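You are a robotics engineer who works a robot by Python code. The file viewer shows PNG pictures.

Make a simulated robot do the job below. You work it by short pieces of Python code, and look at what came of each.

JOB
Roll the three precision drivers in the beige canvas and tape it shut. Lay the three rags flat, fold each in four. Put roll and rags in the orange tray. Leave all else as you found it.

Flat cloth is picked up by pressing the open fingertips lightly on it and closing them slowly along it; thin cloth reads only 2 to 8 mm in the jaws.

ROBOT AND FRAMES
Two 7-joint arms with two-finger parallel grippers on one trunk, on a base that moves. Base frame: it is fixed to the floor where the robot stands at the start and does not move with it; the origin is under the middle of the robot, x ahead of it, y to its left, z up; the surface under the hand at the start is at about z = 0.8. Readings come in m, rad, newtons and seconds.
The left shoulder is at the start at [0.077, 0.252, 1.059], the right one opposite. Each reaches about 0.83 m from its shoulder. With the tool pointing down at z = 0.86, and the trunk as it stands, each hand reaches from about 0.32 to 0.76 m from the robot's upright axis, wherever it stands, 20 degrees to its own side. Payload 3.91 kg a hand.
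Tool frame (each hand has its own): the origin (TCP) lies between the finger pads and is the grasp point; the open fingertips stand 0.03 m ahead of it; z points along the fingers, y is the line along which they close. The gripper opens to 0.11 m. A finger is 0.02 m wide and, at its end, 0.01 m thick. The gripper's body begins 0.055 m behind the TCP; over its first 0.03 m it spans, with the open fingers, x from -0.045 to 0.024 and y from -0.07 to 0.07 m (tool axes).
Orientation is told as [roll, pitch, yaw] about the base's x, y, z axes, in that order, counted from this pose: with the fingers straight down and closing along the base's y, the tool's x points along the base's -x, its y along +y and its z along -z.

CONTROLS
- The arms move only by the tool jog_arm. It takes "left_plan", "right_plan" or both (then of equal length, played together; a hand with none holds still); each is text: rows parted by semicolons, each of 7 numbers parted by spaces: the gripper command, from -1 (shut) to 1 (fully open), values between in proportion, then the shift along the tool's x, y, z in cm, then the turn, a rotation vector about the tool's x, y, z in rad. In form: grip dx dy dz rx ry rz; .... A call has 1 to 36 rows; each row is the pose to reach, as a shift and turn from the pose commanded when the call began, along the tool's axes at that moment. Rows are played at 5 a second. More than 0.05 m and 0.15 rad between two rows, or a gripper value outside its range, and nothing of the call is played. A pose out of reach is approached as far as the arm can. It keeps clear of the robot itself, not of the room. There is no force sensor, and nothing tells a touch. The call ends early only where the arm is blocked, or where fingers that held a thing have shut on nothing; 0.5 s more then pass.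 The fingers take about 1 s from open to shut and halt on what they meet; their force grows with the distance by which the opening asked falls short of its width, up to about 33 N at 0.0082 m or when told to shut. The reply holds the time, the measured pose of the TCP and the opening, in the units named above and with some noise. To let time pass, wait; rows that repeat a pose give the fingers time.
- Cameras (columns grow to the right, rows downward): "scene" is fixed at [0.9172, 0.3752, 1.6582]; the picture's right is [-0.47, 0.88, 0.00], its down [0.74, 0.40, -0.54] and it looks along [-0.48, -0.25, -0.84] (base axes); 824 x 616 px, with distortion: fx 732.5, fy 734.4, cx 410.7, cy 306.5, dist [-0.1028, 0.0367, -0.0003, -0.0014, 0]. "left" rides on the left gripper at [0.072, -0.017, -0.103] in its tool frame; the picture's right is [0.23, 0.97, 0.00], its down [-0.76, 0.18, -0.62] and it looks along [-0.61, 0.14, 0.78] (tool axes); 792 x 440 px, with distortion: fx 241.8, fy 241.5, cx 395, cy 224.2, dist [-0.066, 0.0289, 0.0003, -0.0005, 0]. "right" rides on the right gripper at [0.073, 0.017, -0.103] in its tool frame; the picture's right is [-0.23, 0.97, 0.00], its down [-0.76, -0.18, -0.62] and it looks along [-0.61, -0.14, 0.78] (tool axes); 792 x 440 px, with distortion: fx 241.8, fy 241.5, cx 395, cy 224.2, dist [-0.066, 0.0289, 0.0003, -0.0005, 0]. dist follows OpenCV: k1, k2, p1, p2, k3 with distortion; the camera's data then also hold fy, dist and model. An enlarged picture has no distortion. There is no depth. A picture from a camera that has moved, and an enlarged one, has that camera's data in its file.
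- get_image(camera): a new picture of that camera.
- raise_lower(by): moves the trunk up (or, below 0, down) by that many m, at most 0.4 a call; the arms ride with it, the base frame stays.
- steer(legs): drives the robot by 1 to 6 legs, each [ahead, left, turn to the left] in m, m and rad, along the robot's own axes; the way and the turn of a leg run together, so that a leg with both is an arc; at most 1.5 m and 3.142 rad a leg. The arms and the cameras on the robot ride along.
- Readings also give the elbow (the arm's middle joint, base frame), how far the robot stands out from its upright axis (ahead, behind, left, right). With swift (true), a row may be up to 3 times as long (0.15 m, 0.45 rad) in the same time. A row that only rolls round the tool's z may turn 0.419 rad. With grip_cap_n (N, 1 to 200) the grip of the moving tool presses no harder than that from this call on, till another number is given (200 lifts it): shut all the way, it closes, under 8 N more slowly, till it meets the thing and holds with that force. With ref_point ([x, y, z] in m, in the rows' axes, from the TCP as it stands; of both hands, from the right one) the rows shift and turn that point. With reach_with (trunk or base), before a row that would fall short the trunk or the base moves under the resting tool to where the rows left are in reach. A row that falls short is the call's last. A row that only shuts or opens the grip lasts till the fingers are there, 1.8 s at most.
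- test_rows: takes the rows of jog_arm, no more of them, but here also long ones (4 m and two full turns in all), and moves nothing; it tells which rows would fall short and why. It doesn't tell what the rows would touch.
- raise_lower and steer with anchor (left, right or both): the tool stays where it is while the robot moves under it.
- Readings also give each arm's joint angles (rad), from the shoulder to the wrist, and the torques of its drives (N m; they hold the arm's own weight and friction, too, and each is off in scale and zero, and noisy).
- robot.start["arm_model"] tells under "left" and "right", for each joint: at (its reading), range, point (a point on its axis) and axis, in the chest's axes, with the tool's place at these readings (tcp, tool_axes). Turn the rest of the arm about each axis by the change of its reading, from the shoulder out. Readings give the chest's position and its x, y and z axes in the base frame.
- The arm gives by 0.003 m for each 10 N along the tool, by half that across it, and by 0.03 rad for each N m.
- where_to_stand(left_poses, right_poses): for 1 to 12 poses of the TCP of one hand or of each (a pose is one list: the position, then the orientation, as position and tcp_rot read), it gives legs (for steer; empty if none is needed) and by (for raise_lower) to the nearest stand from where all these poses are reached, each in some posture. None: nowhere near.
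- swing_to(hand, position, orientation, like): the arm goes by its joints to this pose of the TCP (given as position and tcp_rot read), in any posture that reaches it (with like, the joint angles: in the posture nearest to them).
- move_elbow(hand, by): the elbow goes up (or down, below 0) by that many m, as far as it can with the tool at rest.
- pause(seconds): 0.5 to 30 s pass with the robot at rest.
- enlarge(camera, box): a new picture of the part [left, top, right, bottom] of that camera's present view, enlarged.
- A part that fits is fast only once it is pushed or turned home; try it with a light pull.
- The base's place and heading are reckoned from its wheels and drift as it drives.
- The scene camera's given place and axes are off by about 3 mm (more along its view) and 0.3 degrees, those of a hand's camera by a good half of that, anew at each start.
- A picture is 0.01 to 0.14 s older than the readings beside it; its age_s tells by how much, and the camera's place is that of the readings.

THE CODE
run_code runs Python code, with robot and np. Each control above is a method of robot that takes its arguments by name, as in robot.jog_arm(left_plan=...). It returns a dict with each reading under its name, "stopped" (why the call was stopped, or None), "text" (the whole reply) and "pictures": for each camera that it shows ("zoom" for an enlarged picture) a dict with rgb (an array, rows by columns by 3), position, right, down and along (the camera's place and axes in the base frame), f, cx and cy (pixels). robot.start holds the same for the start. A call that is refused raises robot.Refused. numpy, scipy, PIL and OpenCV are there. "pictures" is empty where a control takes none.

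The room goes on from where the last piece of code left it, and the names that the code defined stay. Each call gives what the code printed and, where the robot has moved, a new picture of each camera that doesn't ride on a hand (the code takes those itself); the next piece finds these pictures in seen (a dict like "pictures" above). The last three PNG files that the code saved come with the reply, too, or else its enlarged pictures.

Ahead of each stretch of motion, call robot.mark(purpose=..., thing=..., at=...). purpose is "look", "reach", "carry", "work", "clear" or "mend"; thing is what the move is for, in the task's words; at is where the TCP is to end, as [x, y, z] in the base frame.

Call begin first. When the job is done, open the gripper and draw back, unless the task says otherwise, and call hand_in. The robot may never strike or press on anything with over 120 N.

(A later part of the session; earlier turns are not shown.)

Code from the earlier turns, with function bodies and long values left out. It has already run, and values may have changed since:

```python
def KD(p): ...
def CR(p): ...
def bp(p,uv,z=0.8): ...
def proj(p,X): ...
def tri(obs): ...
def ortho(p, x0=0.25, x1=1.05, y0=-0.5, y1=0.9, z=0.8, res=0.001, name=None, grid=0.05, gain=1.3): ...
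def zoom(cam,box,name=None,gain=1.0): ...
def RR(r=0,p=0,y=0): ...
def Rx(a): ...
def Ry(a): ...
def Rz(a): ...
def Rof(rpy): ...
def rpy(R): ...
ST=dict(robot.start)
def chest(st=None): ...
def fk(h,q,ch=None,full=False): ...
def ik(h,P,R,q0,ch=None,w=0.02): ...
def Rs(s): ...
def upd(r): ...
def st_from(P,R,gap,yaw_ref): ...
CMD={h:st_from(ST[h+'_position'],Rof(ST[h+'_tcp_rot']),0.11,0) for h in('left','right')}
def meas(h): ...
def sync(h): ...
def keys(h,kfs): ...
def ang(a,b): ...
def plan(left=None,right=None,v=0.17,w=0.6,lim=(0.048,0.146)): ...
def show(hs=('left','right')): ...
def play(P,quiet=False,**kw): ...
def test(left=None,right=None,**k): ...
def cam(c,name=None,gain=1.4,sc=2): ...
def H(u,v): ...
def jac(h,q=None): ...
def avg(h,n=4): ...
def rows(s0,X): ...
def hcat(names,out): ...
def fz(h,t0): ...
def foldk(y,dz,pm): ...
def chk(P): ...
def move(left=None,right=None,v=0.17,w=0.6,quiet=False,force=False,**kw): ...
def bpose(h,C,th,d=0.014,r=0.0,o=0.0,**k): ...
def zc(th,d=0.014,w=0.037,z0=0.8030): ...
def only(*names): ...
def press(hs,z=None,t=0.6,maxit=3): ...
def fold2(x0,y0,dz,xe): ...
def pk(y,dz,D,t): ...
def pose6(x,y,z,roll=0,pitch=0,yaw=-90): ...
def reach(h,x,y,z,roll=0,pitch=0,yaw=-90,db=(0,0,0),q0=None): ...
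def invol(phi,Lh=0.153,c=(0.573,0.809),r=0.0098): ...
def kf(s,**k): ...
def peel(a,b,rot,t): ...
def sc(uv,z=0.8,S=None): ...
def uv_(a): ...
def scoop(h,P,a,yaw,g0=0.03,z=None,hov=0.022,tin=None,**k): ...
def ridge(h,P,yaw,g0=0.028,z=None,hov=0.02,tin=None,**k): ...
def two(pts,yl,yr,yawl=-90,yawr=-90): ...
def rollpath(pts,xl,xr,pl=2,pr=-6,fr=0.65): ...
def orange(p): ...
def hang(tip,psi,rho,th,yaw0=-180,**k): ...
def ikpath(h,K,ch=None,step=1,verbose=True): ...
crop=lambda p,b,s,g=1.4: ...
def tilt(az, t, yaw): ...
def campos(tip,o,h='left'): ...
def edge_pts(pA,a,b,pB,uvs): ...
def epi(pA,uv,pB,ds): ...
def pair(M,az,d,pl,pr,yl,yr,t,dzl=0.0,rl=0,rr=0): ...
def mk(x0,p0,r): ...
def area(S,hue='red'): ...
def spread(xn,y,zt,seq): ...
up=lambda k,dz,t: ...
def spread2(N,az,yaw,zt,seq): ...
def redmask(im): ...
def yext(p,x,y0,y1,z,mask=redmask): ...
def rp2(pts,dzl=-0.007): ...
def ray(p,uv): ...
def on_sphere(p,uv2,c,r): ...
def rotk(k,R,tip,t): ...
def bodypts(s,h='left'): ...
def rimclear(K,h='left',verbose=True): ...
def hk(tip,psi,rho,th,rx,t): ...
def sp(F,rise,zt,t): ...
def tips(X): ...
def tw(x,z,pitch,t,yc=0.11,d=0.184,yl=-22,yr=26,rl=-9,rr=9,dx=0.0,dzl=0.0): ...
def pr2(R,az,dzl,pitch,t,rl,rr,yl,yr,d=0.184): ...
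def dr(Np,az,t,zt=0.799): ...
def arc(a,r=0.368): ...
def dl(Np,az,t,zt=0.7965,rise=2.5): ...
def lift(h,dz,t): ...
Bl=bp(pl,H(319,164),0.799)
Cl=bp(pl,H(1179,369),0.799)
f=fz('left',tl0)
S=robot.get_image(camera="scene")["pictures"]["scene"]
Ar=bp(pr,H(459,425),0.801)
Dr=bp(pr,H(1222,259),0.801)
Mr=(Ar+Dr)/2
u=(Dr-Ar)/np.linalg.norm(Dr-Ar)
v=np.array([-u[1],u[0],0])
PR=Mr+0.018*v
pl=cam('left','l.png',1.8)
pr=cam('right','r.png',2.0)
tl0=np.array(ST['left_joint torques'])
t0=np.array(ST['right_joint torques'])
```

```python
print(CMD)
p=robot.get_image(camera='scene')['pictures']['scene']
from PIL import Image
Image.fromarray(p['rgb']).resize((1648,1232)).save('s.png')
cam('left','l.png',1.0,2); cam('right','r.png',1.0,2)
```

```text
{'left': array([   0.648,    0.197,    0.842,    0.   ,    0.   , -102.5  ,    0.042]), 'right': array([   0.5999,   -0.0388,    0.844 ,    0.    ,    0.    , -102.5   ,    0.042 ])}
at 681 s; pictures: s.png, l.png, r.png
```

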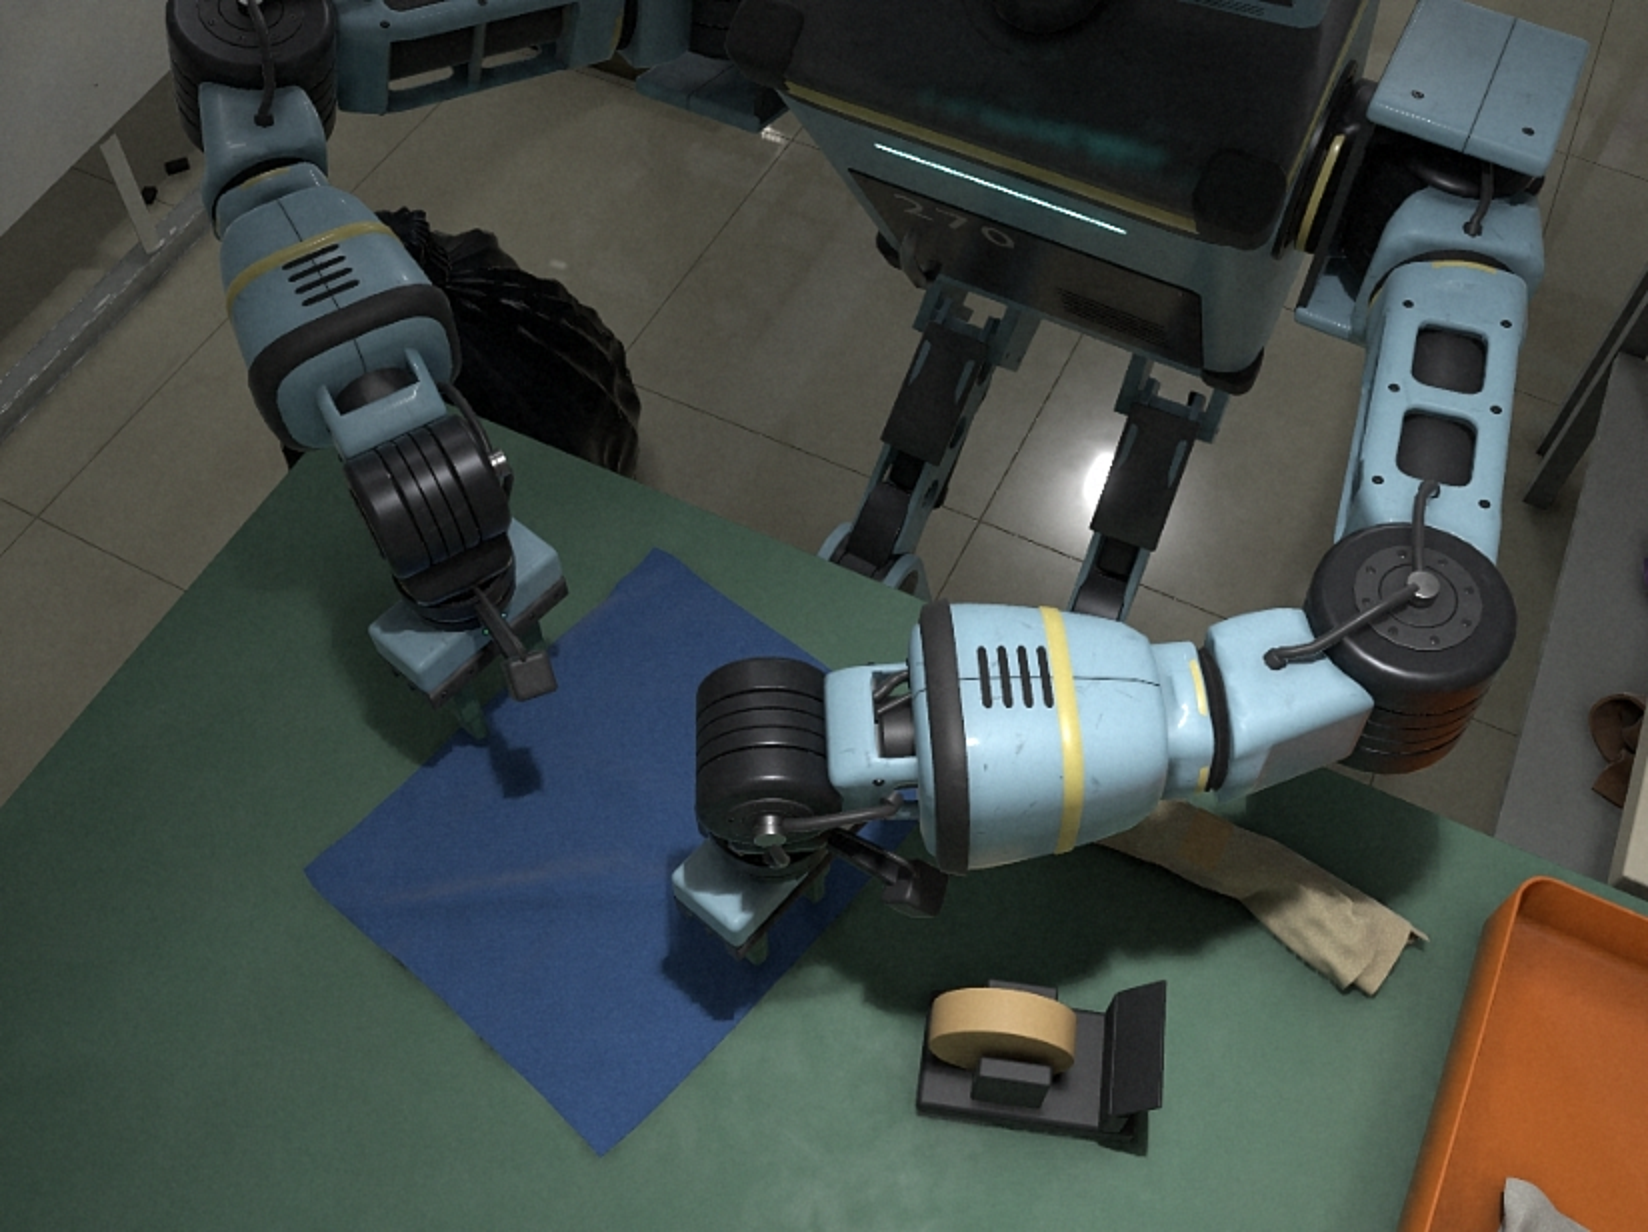

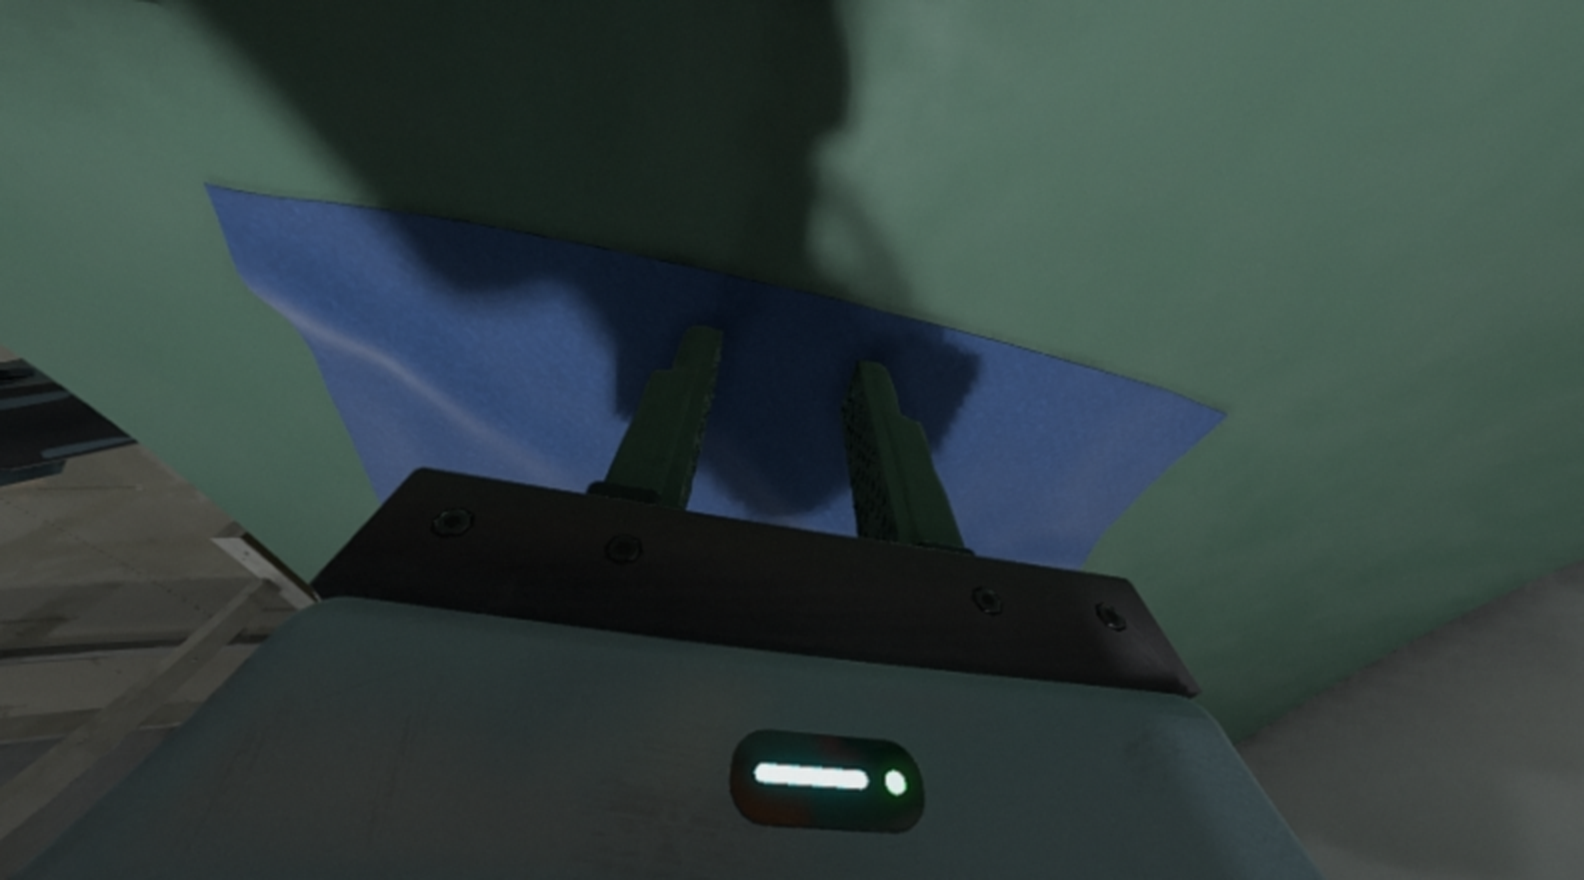

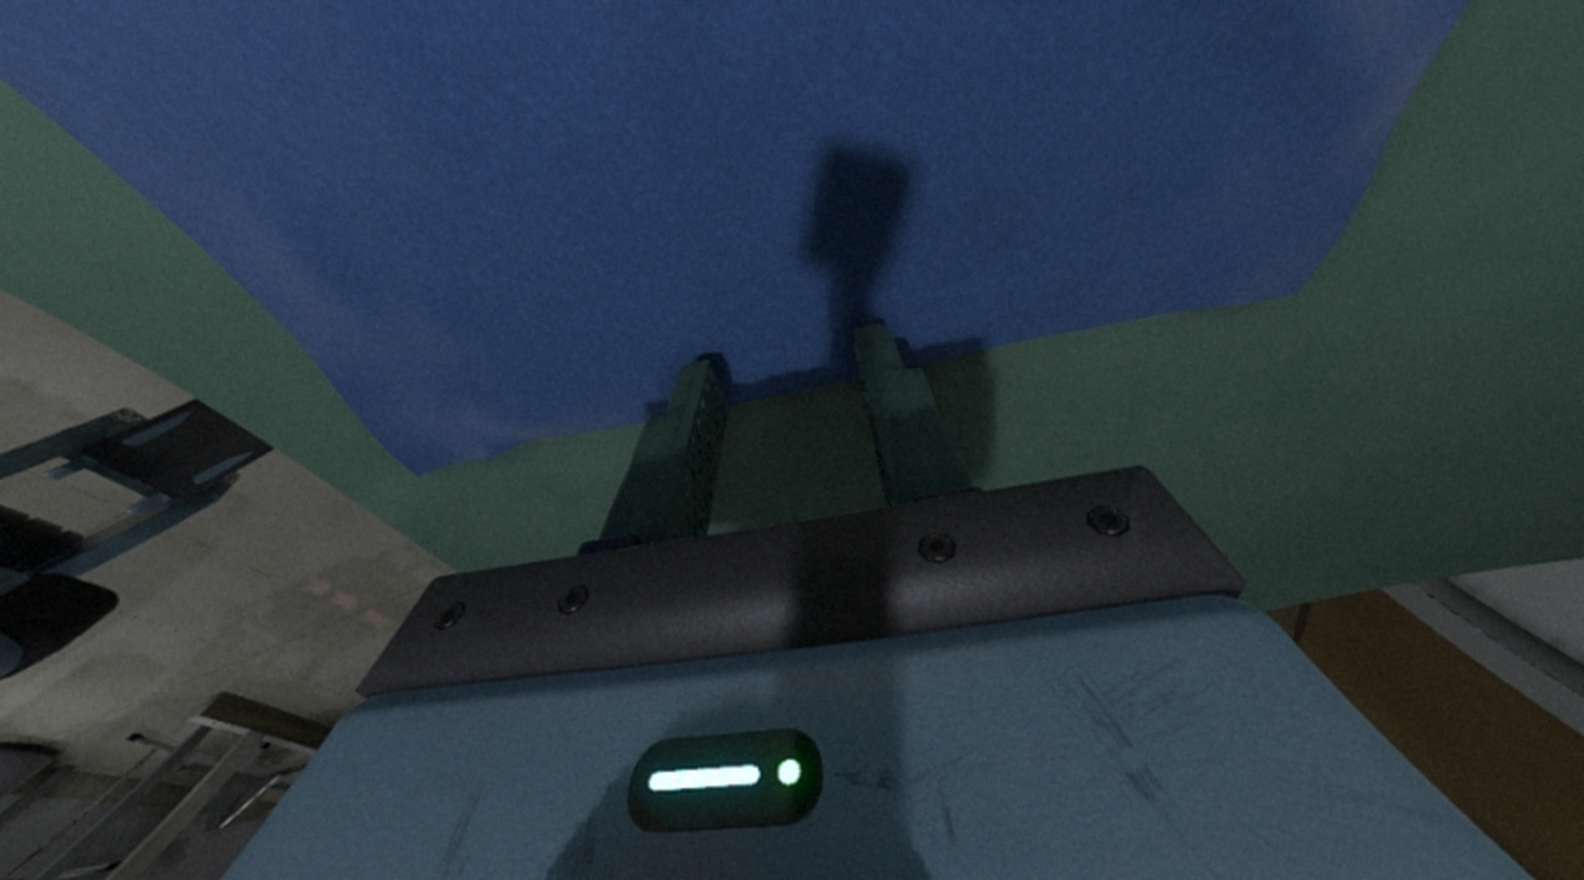

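```python
pl=robot.get_image(camera='left')['pictures']['left'];pr=robot.get_image(camera='right')['pictures']['right']
B=bp(pl,H(205,183),0.8005);C=bp(pl,H(1228,414),0.8005);A=bp(pr,H(420,472),0.8005);D=bp(pr,H(1303,293),0.8005)
print(A,B,C,D)
print('mid BC',(B+C)/2,np.linalg.norm(B-C),'mid AD',(A+D)/2,np.linalg.norm(A-D))
u=np.array([np.cos(np.radians(-12.5)),np.sin(np.radians(-12.5)),0])
print(((B+C)/2-np.r_[CMD['left'][:2],0])@u,((A+D)/2-np.r_[CMD['right'][:2],0])@u)
```

```text
[ 0.4377 -0.0211  0.8005] [0.4897 0.246  0.8005] [0.8126 0.174  0.8005] [ 0.7554 -0.0903  0.8005]
mid BC [0.6511 0.21   0.8005] 0.3308017260678375 mid AD [ 0.5965 -0.0557  0.8005] 0.32521964079636073
0.0002517630448585635 0.0004253700127309192
at 681 s; pictures: none, as the robot has not moved
```

```python
robot.mark(purpose='reach',thing='blue rag',at=[0.648,0.197,0.826])
move(left=[dict(tip=[0.648,0.197,0.7962],t=0.6)],right=[dict(tip=[0.600,-0.0388,0.7985],t=0.6)])
print(fz('left',tl0),fz('right',t0))
```

```text
rows 3 t 682.5
left meas [   0.6474    0.1961    0.8278    0.        0.     -102.674     0.0406] 
   err mm [-0.6 -0.9  1.6] deg [ 0.   0.  -0.2] q [2.135, 0.265, -1.674, 1.302, 1.593, -1.47, -0.759] tau [12.86, -0.94, 7.84, -0.75, 0.15, -0.01, 0.01]
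right meas [   0.599    -0.0383    0.8303    0.025     0.1118 -102.6167    0.042 ] 
   err mm [-1.   0.5  1.8] deg [ 0.   0.1 -0.1] q [2.381, 0.576, -2.005, 1.691, -1.398, 1.253, -0.307] tau [15.83, -1.43, 6.46, -2.1, 0.17, 0.05, -0.12]
3.086381418963088 3.9912990985122203
at 682 s; pictures: scene
```

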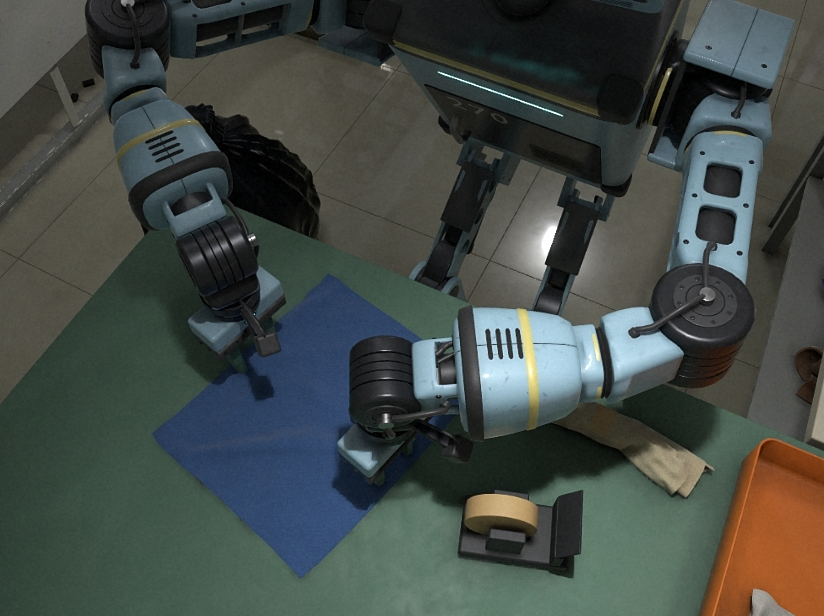

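```python
move(left=[dict(tip=[0.648,0.197,0.7958],g=0.013,t=1.4),dict(g=0.0,t=0.4)],right=[dict(tip=[0.600,-0.0388,0.7983],g=0.013,t=1.4),dict(g=0.0,t=0.4)])
cam('left','l.png',1.3,2); cam('right','r.png',1.3,2)
```

```text
rows 9 t 690.6
left meas [   0.6481    0.1958    0.8276   -0.1985    0.1621 -102.6745    0.0024] 
   err mm [ 0.1 -1.2  1.8] deg [-0.2  0.2 -0.2] q [2.133, 0.264, -1.67, 1.297, 1.593, -1.47, -0.761] tau [12.6, -0.58, 7.99, -0.6, 0.06, 0.18, 0.07]
right meas [   0.5993   -0.0383    0.8303    0.1308   -0.2049 -102.4453    0.0024] 
   err mm [-0.7  0.5  2. ] deg [ 0.1 -0.2  0.1] q [2.381, 0.579, -2.004, 1.695, -1.403, 1.25, -0.307] tau [15.69, -1.56, 6.62, -1.76, 0.28, -0.08, -0.09]
at 691 s; pictures: scene, l.png, r.png
```

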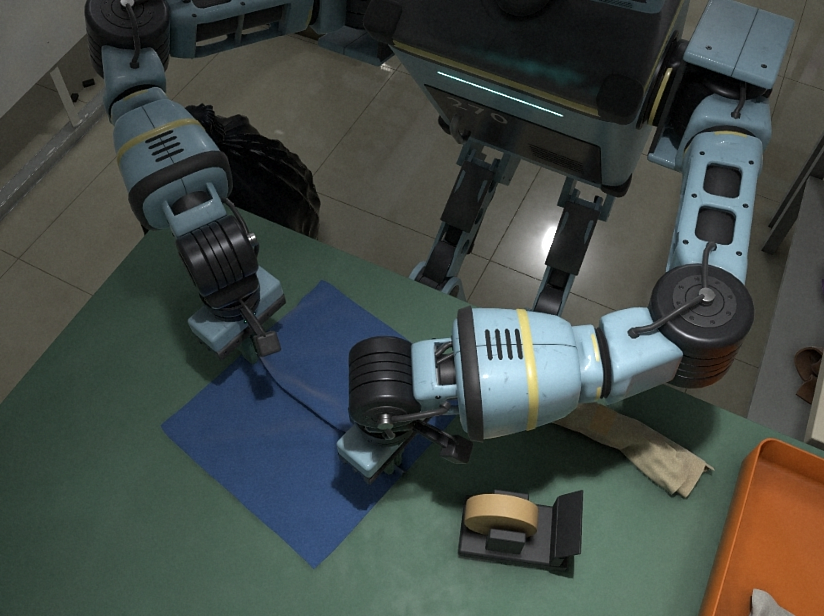

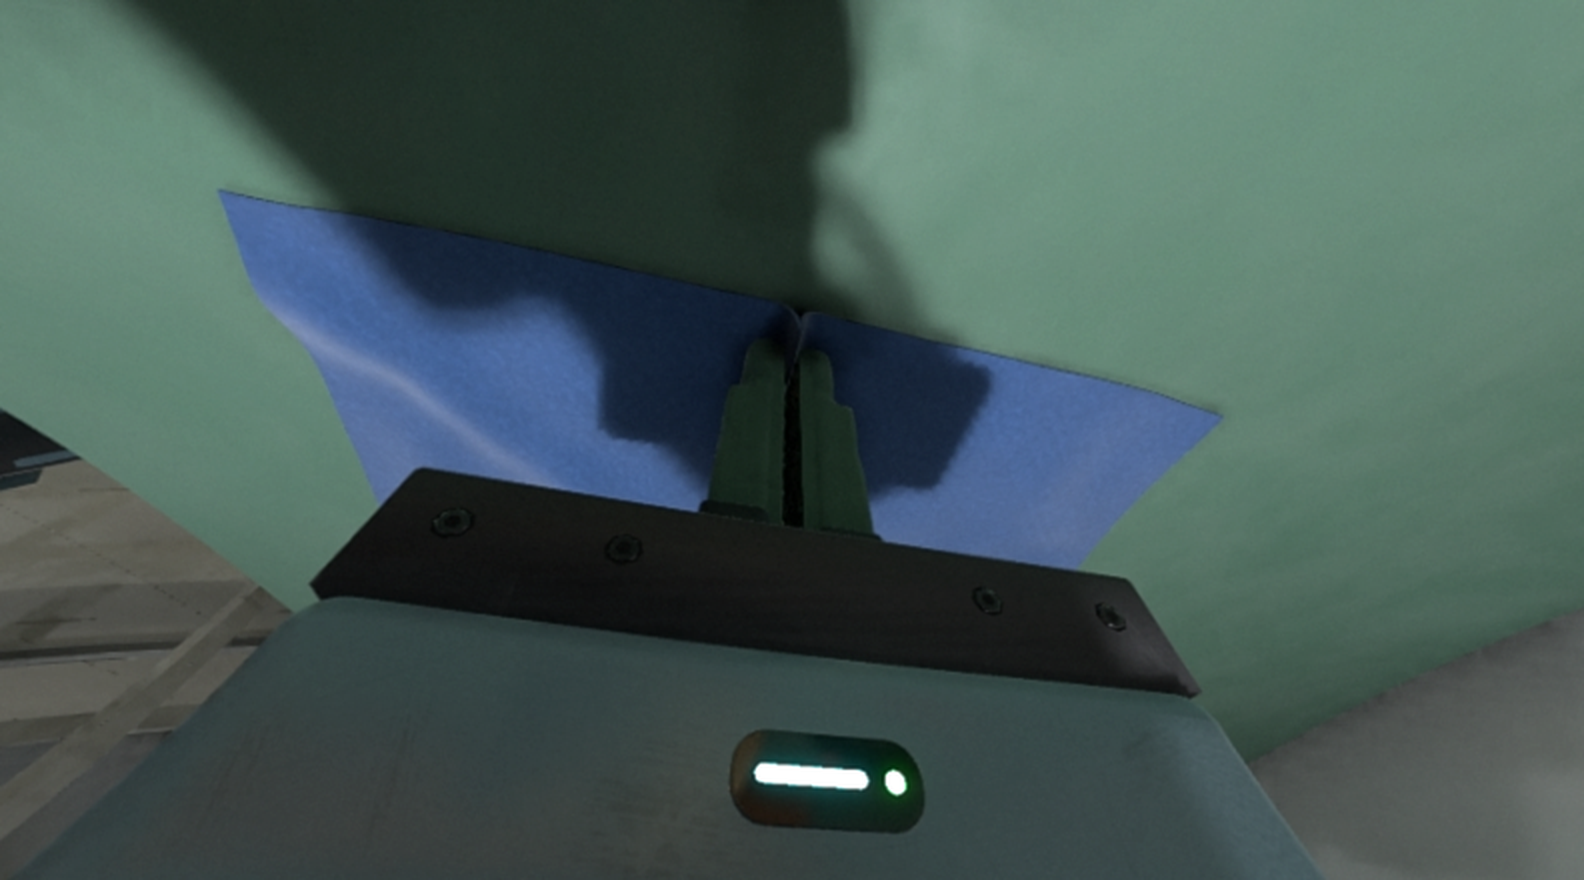

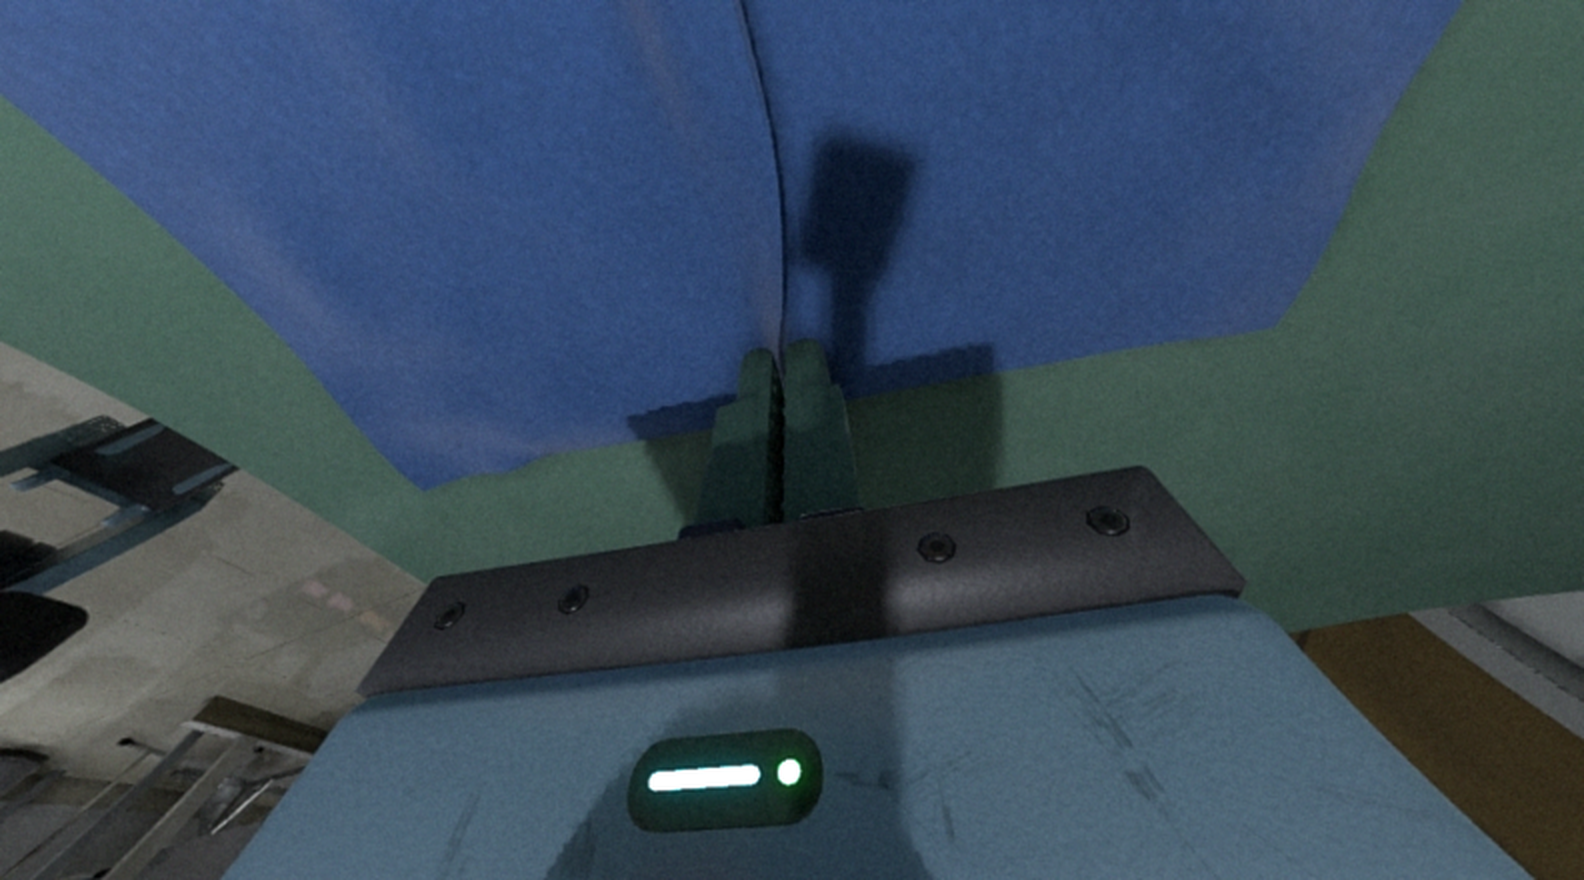

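```python
robot.mark(purpose='work',thing='blue rag',at=[0.69,0.228,1.0])
d=0.2406
S=[pair((0.626,0.081,0.86),78.5,d,0,0,-101.5,-101.5,0.6,-0.002),pair((0.645,0.092,0.945),83,d,-3,-3,-97,-97,0.8,-0.002),pair((0.69,0.108,0.975),90,d+0.001,-10,-10,-90,-90,0.8,-0.002)]
move(left=[s[0] for s in S],right=[s[1] for s in S])
cam('left','l.png',1.3,2); cam('right','r.png',1.3,2)
```

```text
rows 11 t 693.3
left meas [  0.6844   0.2287   1.0022  -0.1149  -9.9122 -89.9918   0.0024] 
   err mm [-0.4 -0.1 -0.3] deg [-0.1  0.1  0. ] q [2.412, 0.312, -1.581, 1.251, 1.651, -1.614, -0.632] tau [14.45, -0.2, 9.33, -1.75, -0.04, 0.04, 0.02]
right meas [  0.6842  -0.0134   1.0038   0.1576  -9.7978 -90.0972   0.0024] 
   err mm [-0.6 -0.6 -0.7] deg [ 0.2  0.2 -0.1] q [2.566, 0.419, -1.833, 1.323, -1.309, 1.475, -0.705] tau [19.6, -0.83, 7.66, -3.7, -0.04, 0.02, -0.12]
at 695 s; pictures: scene, l.png, r.png
```

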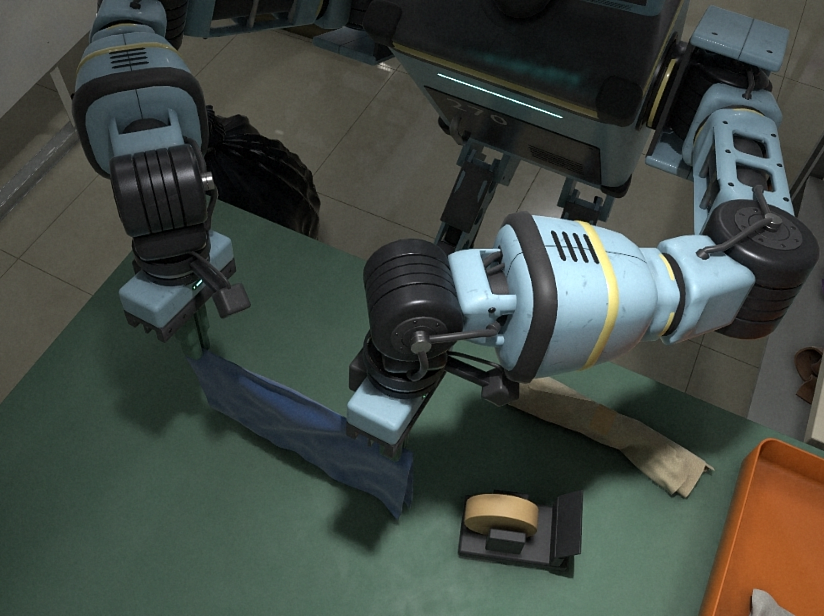

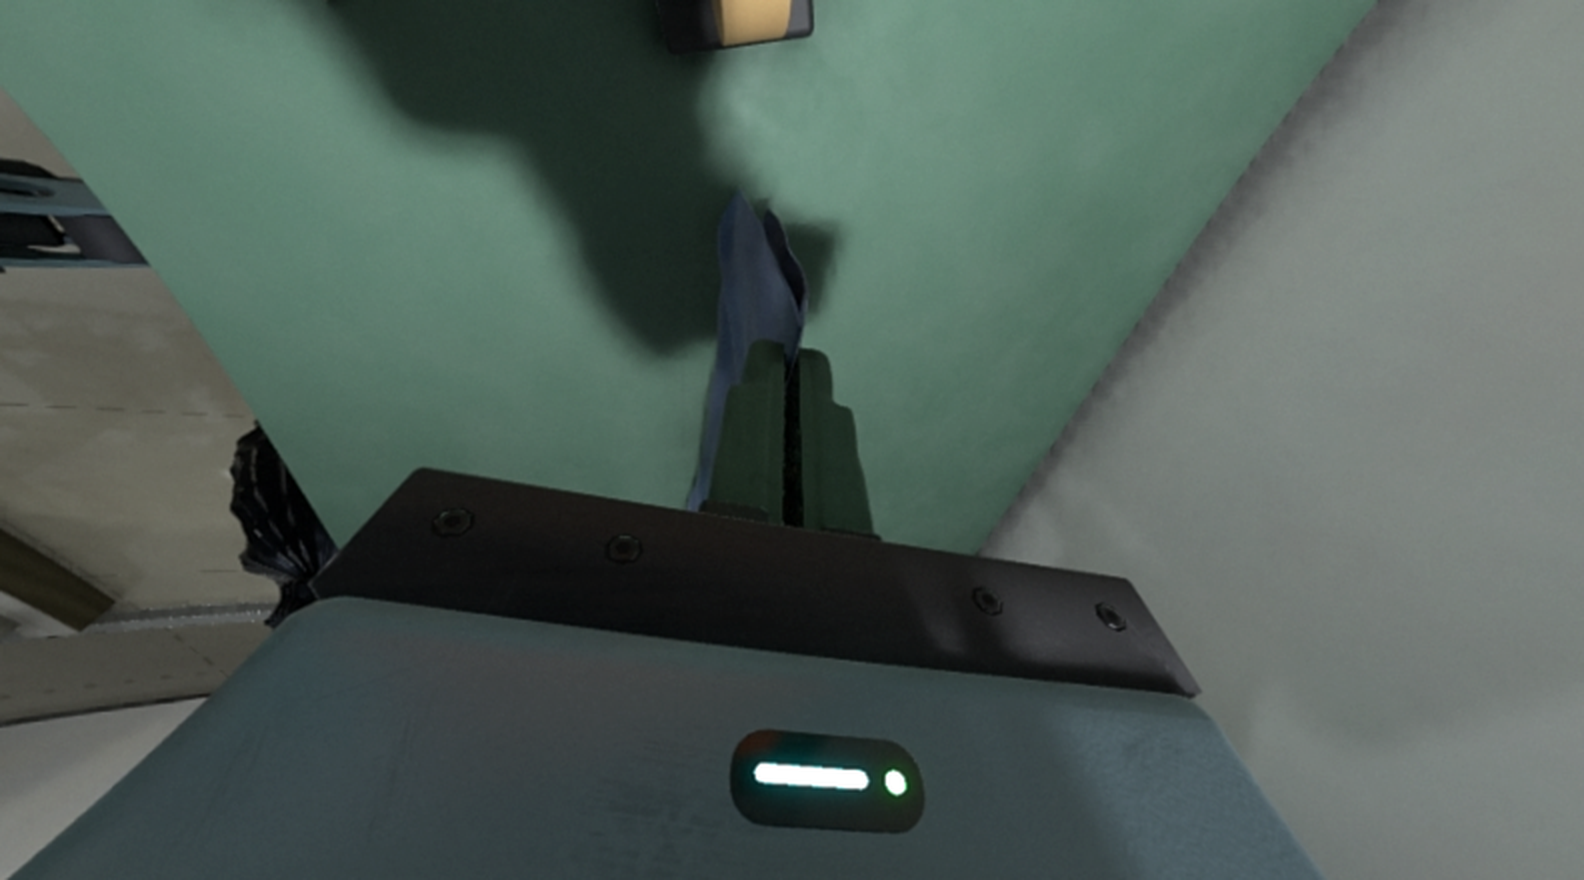

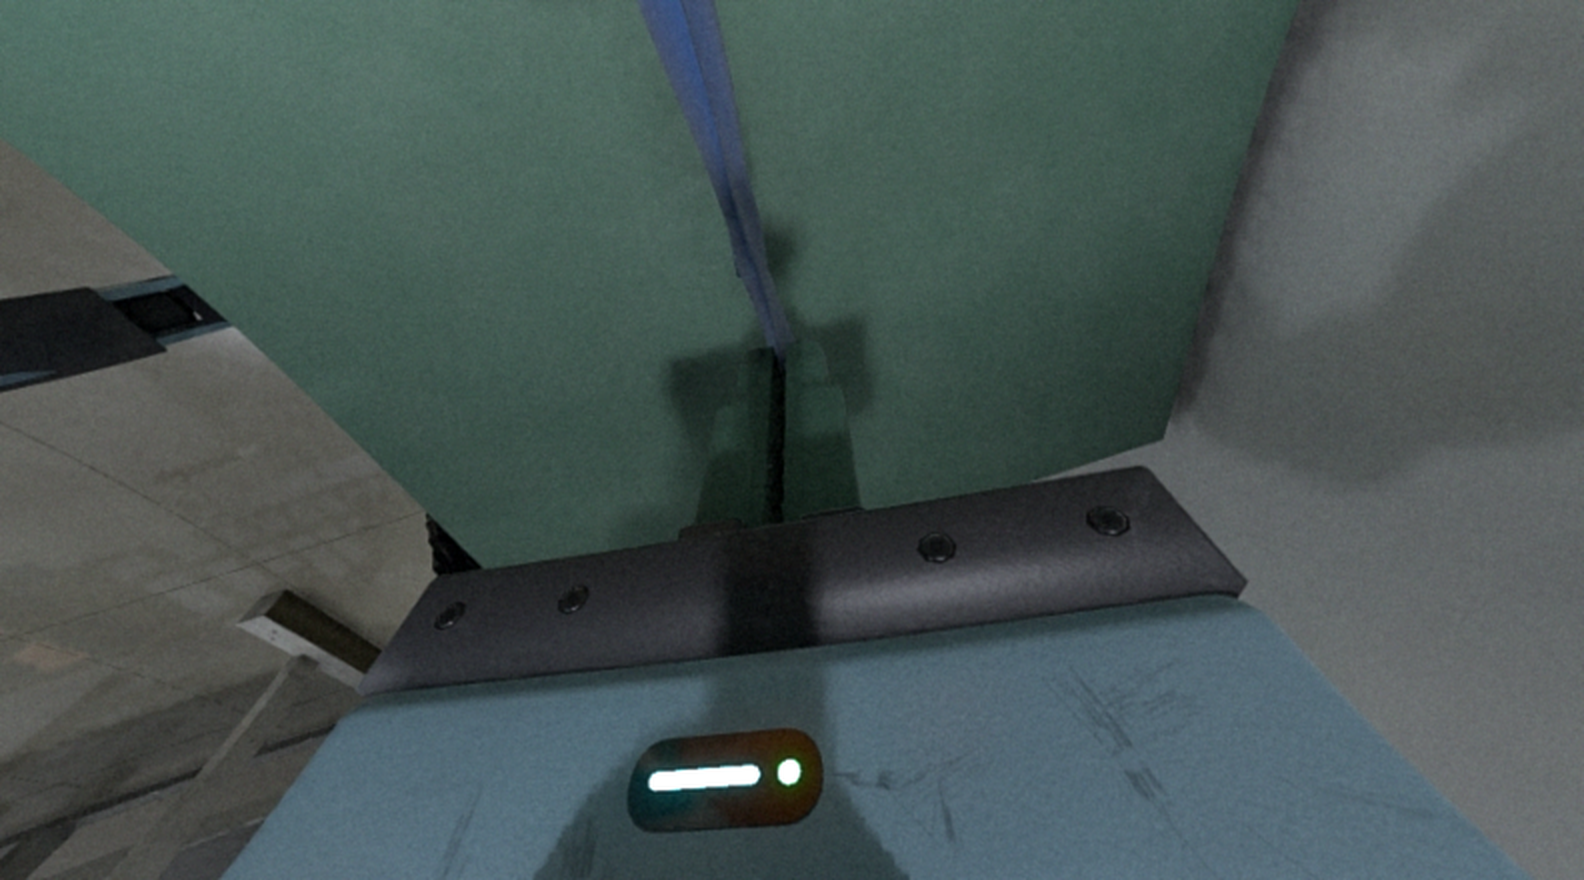

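```python
robot.mark(purpose='work',thing='blue rag',at=[0.486,0.228,0.835])
KL,KR=two([(0.662,0.945,-16,.4),(0.572,0.857,-26,1),(0.527,0.82,-33,.6),(0.503,0.811,-36,.4)],0.2288,-0.0128)
move(left=KL,right=KR)
cam('left','l.png',1.3,2); cam('right','r.png',1.3,2)
p=cam('scene');ortho(p,0.38,0.80,-0.12,0.36,0.803,0.0005,'o.png',0.05,1.8)
```

```text
rows 12 t 698.2
left meas [  0.4851   0.2279   0.8337  -0.2679 -35.981  -90.1739   0.0024] 
   err mm [-0.3 -0.9  0.2] deg [-0.3  0.  -0.2] q [2.194, 0.504, -1.868, 2.396, 0.806, -1.581, 0.391] tau [9.68, -0.22, 7.91, 0.07, -0.44, -0.35, 0.09]
right meas [  0.4845  -0.0125   0.8352   0.0604 -35.9244 -89.9167   0.0024] 
   err mm [-0.9  0.3 -0.1] deg [0.1 0.1 0.1] q [2.436, 0.611, -2.128, 2.482, -2.346, 1.379, 0.461] tau [13.3, -1.17, 6.39, -0.88, -0.38, 0.23, -0.14]
at 698 s; pictures: scene, l.png, r.png, o.png
```

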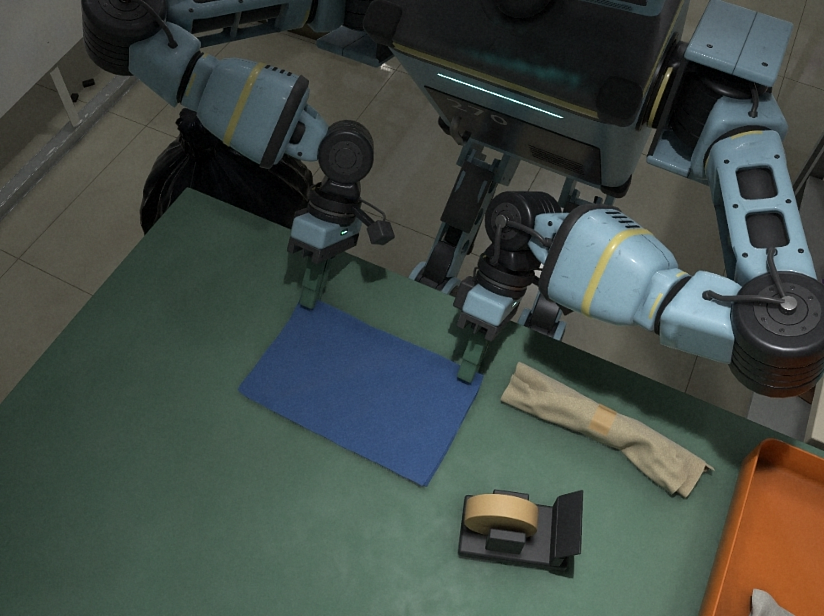

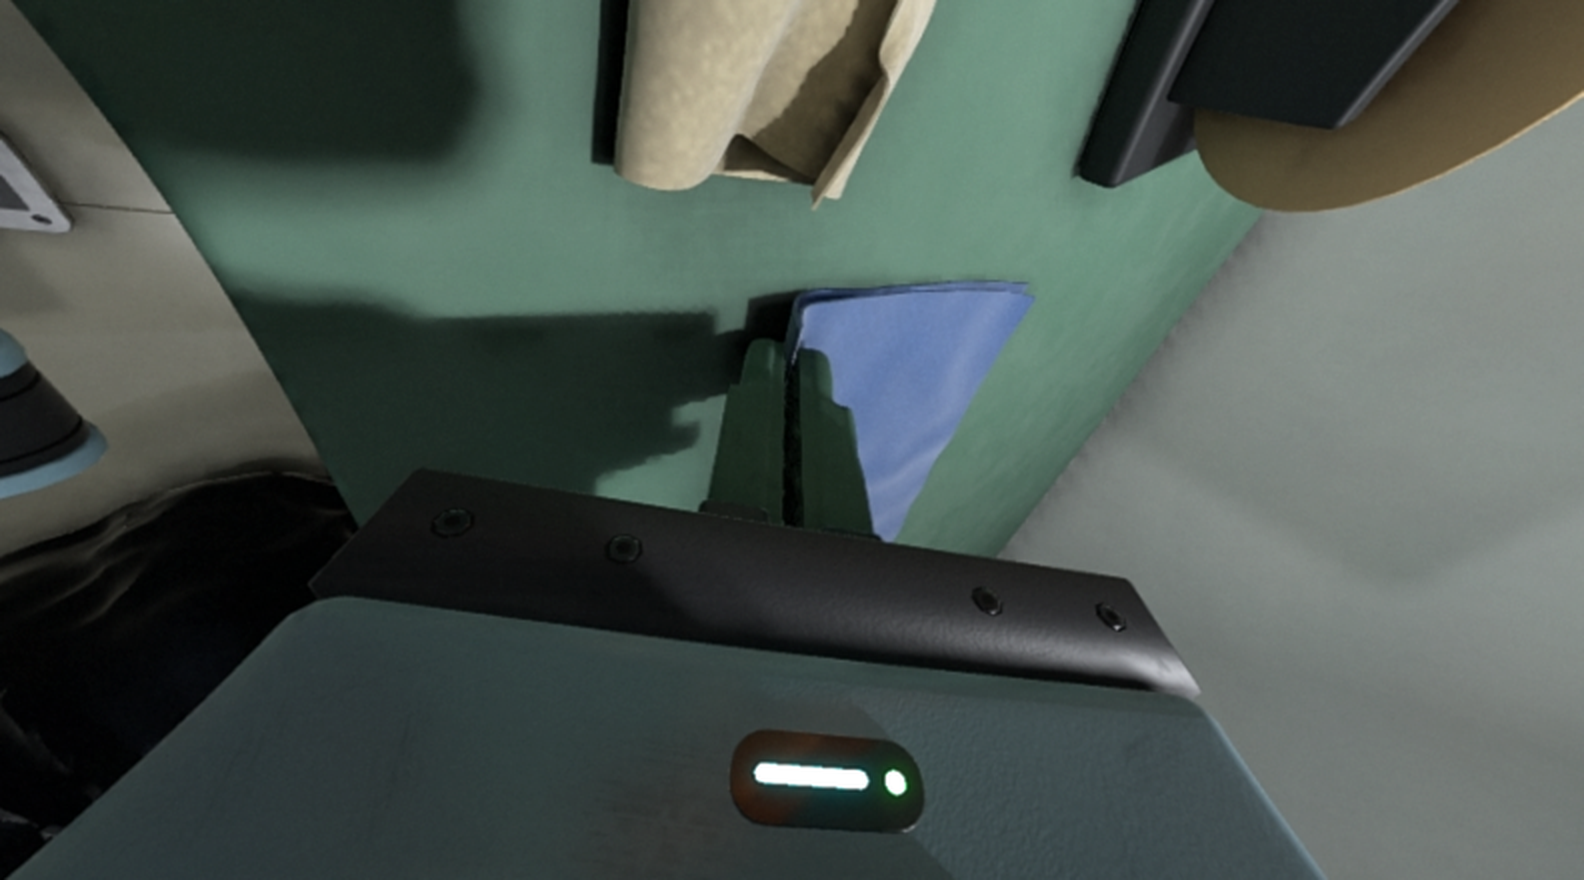

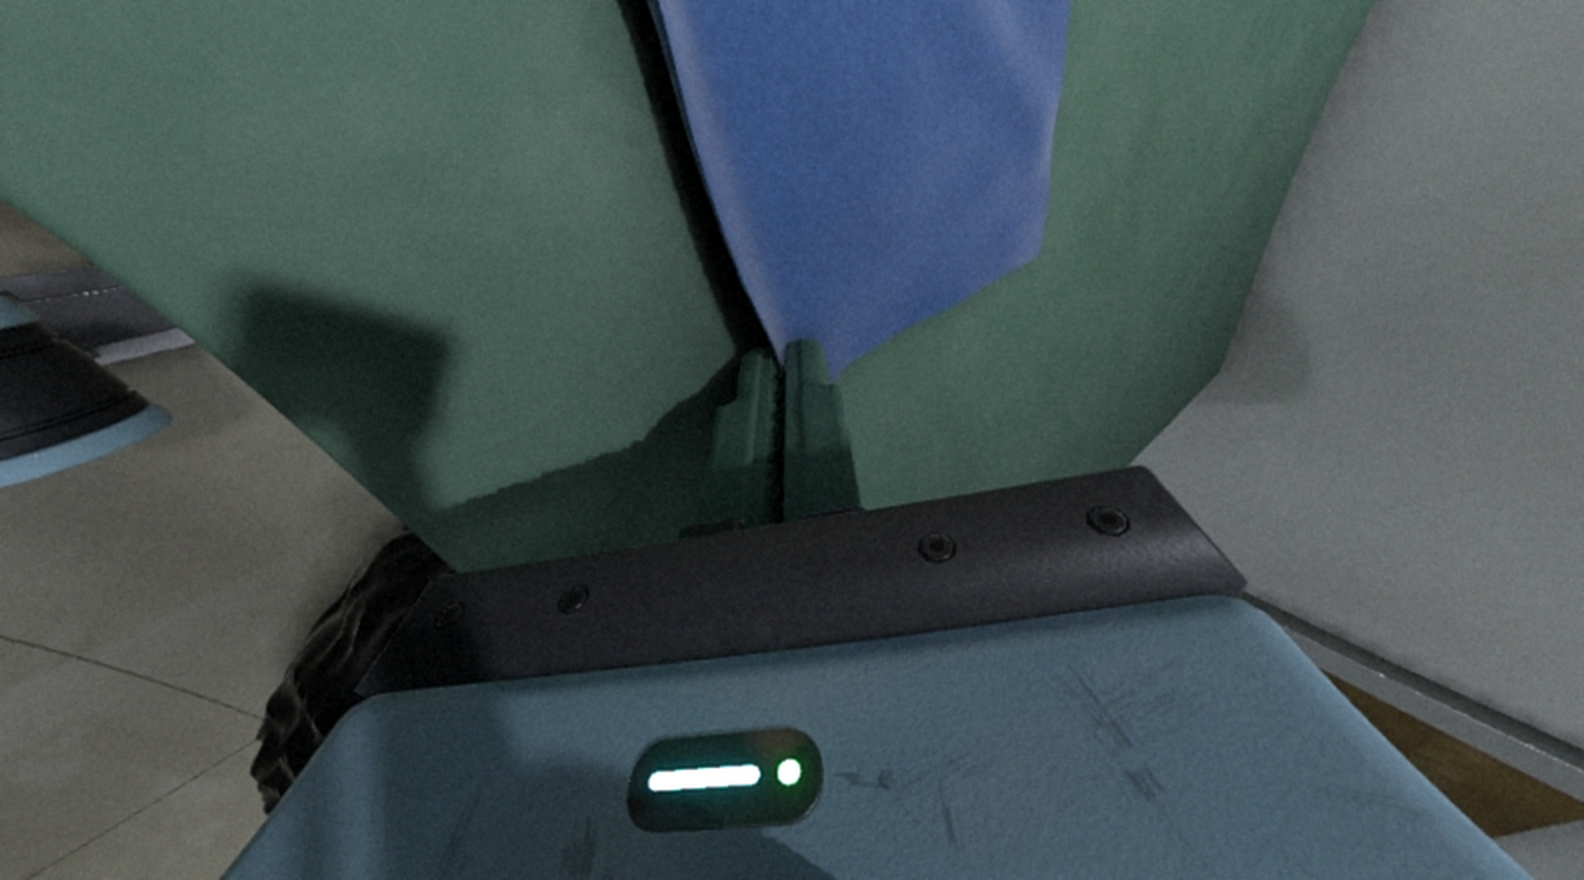

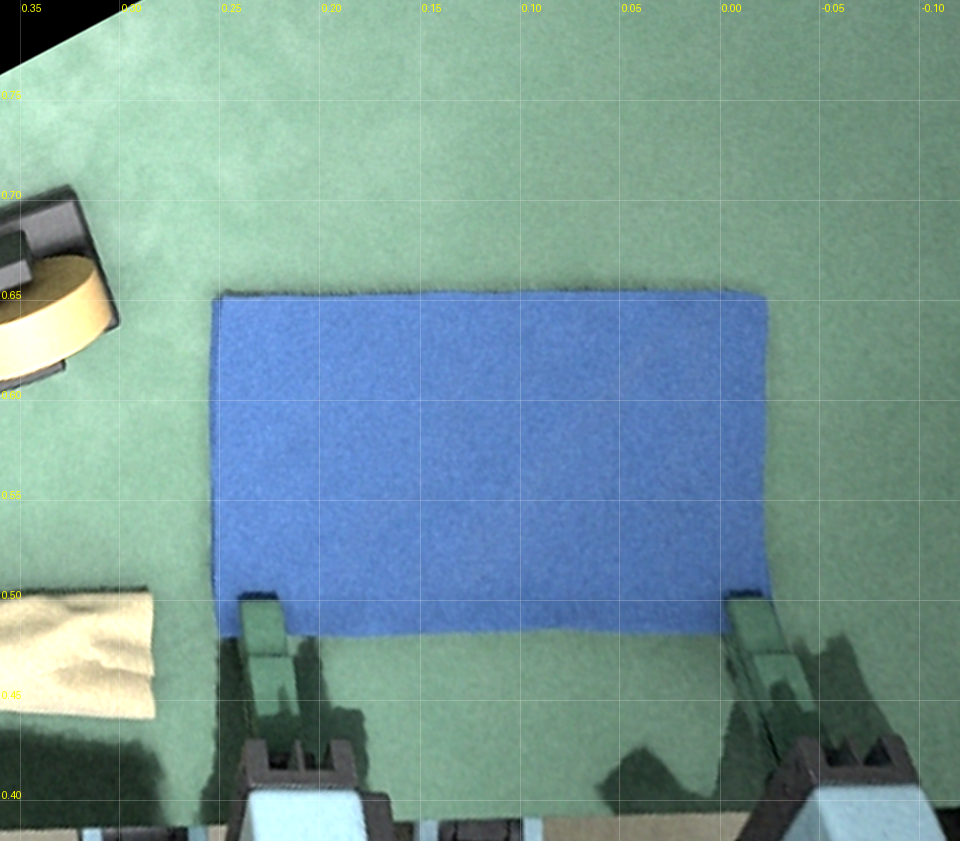

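```python
KL,KR=two([(0.502,0.812,-35,.4),(0.486,0.813,-29,.4),(0.484,0.85,-25,.4)],0.2288,-0.0128)
for k in KL+KR: k['g']=0.015
KL1,KR1=KL,KR
KL2=[dict(tip=[0.495,0.205,0.865],pitch=-12,yaw=-48,g=0.035,t=1.4),dict(tip=[0.507,0.135,0.84],pitch=-5,yaw=-8,g=0.052,t=1.2),dict(tip=[0.507,0.1135,0.814],pitch=-3,yaw=0,g=0.052,t=0.6)]
KR2=[dict(tip=[0.585,0.02,0.87],pitch=-8,yaw=-134,g=0.035,t=1.4),dict(tip=[0.623,0.092,0.842],pitch=1,yaw=-172,g=0.052,t=1.2),dict(tip=[0.623,0.1115,0.816],pitch=2,yaw=-180,g=0.052,t=0.6)]
print(chk(plan(KL1+KL2,KR1+KR2)))
ikpath('left',KL1+KL2,step=4);ikpath('right',KR1+KR2,step=4)
```

```text
every row is in reach
0 [  0.49   0.23   0.83   0.   -36.   -90.  ] [ 2.18  0.5  -1.88  2.39  0.79 -1.58  0.39] 0.0 0.0
4 [  0.47   0.23   0.84   0.   -29.   -90.  ] [ 2.19  0.52 -1.82  2.38  0.95 -1.55  0.35] 0.0 0.0
8 [  0.47   0.23   0.88   0.   -21.03 -84.25] [ 2.26  0.55 -1.67  2.32  1.26 -1.55  0.31] 0.0 0.0
12 [  0.49   0.21   0.89   0.   -13.53 -54.97] [ 2.23  0.5  -1.59  2.17  1.42 -1.57  0.71] 0.0 0.0
16 [  0.5    0.17   0.89   0.    -8.05 -25.98] [ 2.19  0.38 -1.57  2.    1.48 -1.58  1.16] 0.0 0.0
20 [ 0.5   0.13  0.86  0.   -4.14 -4.37] [ 2.13  0.24 -1.58  1.83  1.49 -1.56  1.51] 0.0 0.0
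0 [  0.49  -0.01   0.84   0.   -36.   -90.  ] [ 2.42  0.61 -2.14  2.47 -2.36  1.37  0.46] 0.0 0.0
4 [  0.47  -0.01   0.84   0.   -29.   -90.  ] [ 2.45  0.63 -2.1   2.47 -2.19  1.32  0.39] 0.0 0.0
8 [  0.48  -0.01   0.89   0.   -20.69 -94.66] [ 2.54  0.67 -1.96  2.36 -1.81  1.29  0.22] 0.0 0.0
12 [   0.55    0.01    0.9     0.    -11.85 -120.48] [ 2.48  0.58 -1.89  1.99 -1.57  1.31  0.35] 0.0 0.0
16 [   0.6     0.04    0.9     0.     -4.34 -147.51] [ 2.42  0.42 -1.86  1.66 -1.4   1.35  0.63] 0.0 0.0
20 [   0.62    0.09    0.87    0.      1.   -172.  ] [ 2.34  0.22 -1.87  1.37 -1.3   1.38  0.96] 0.0 0.0
at 698 s; pictures: scene
```

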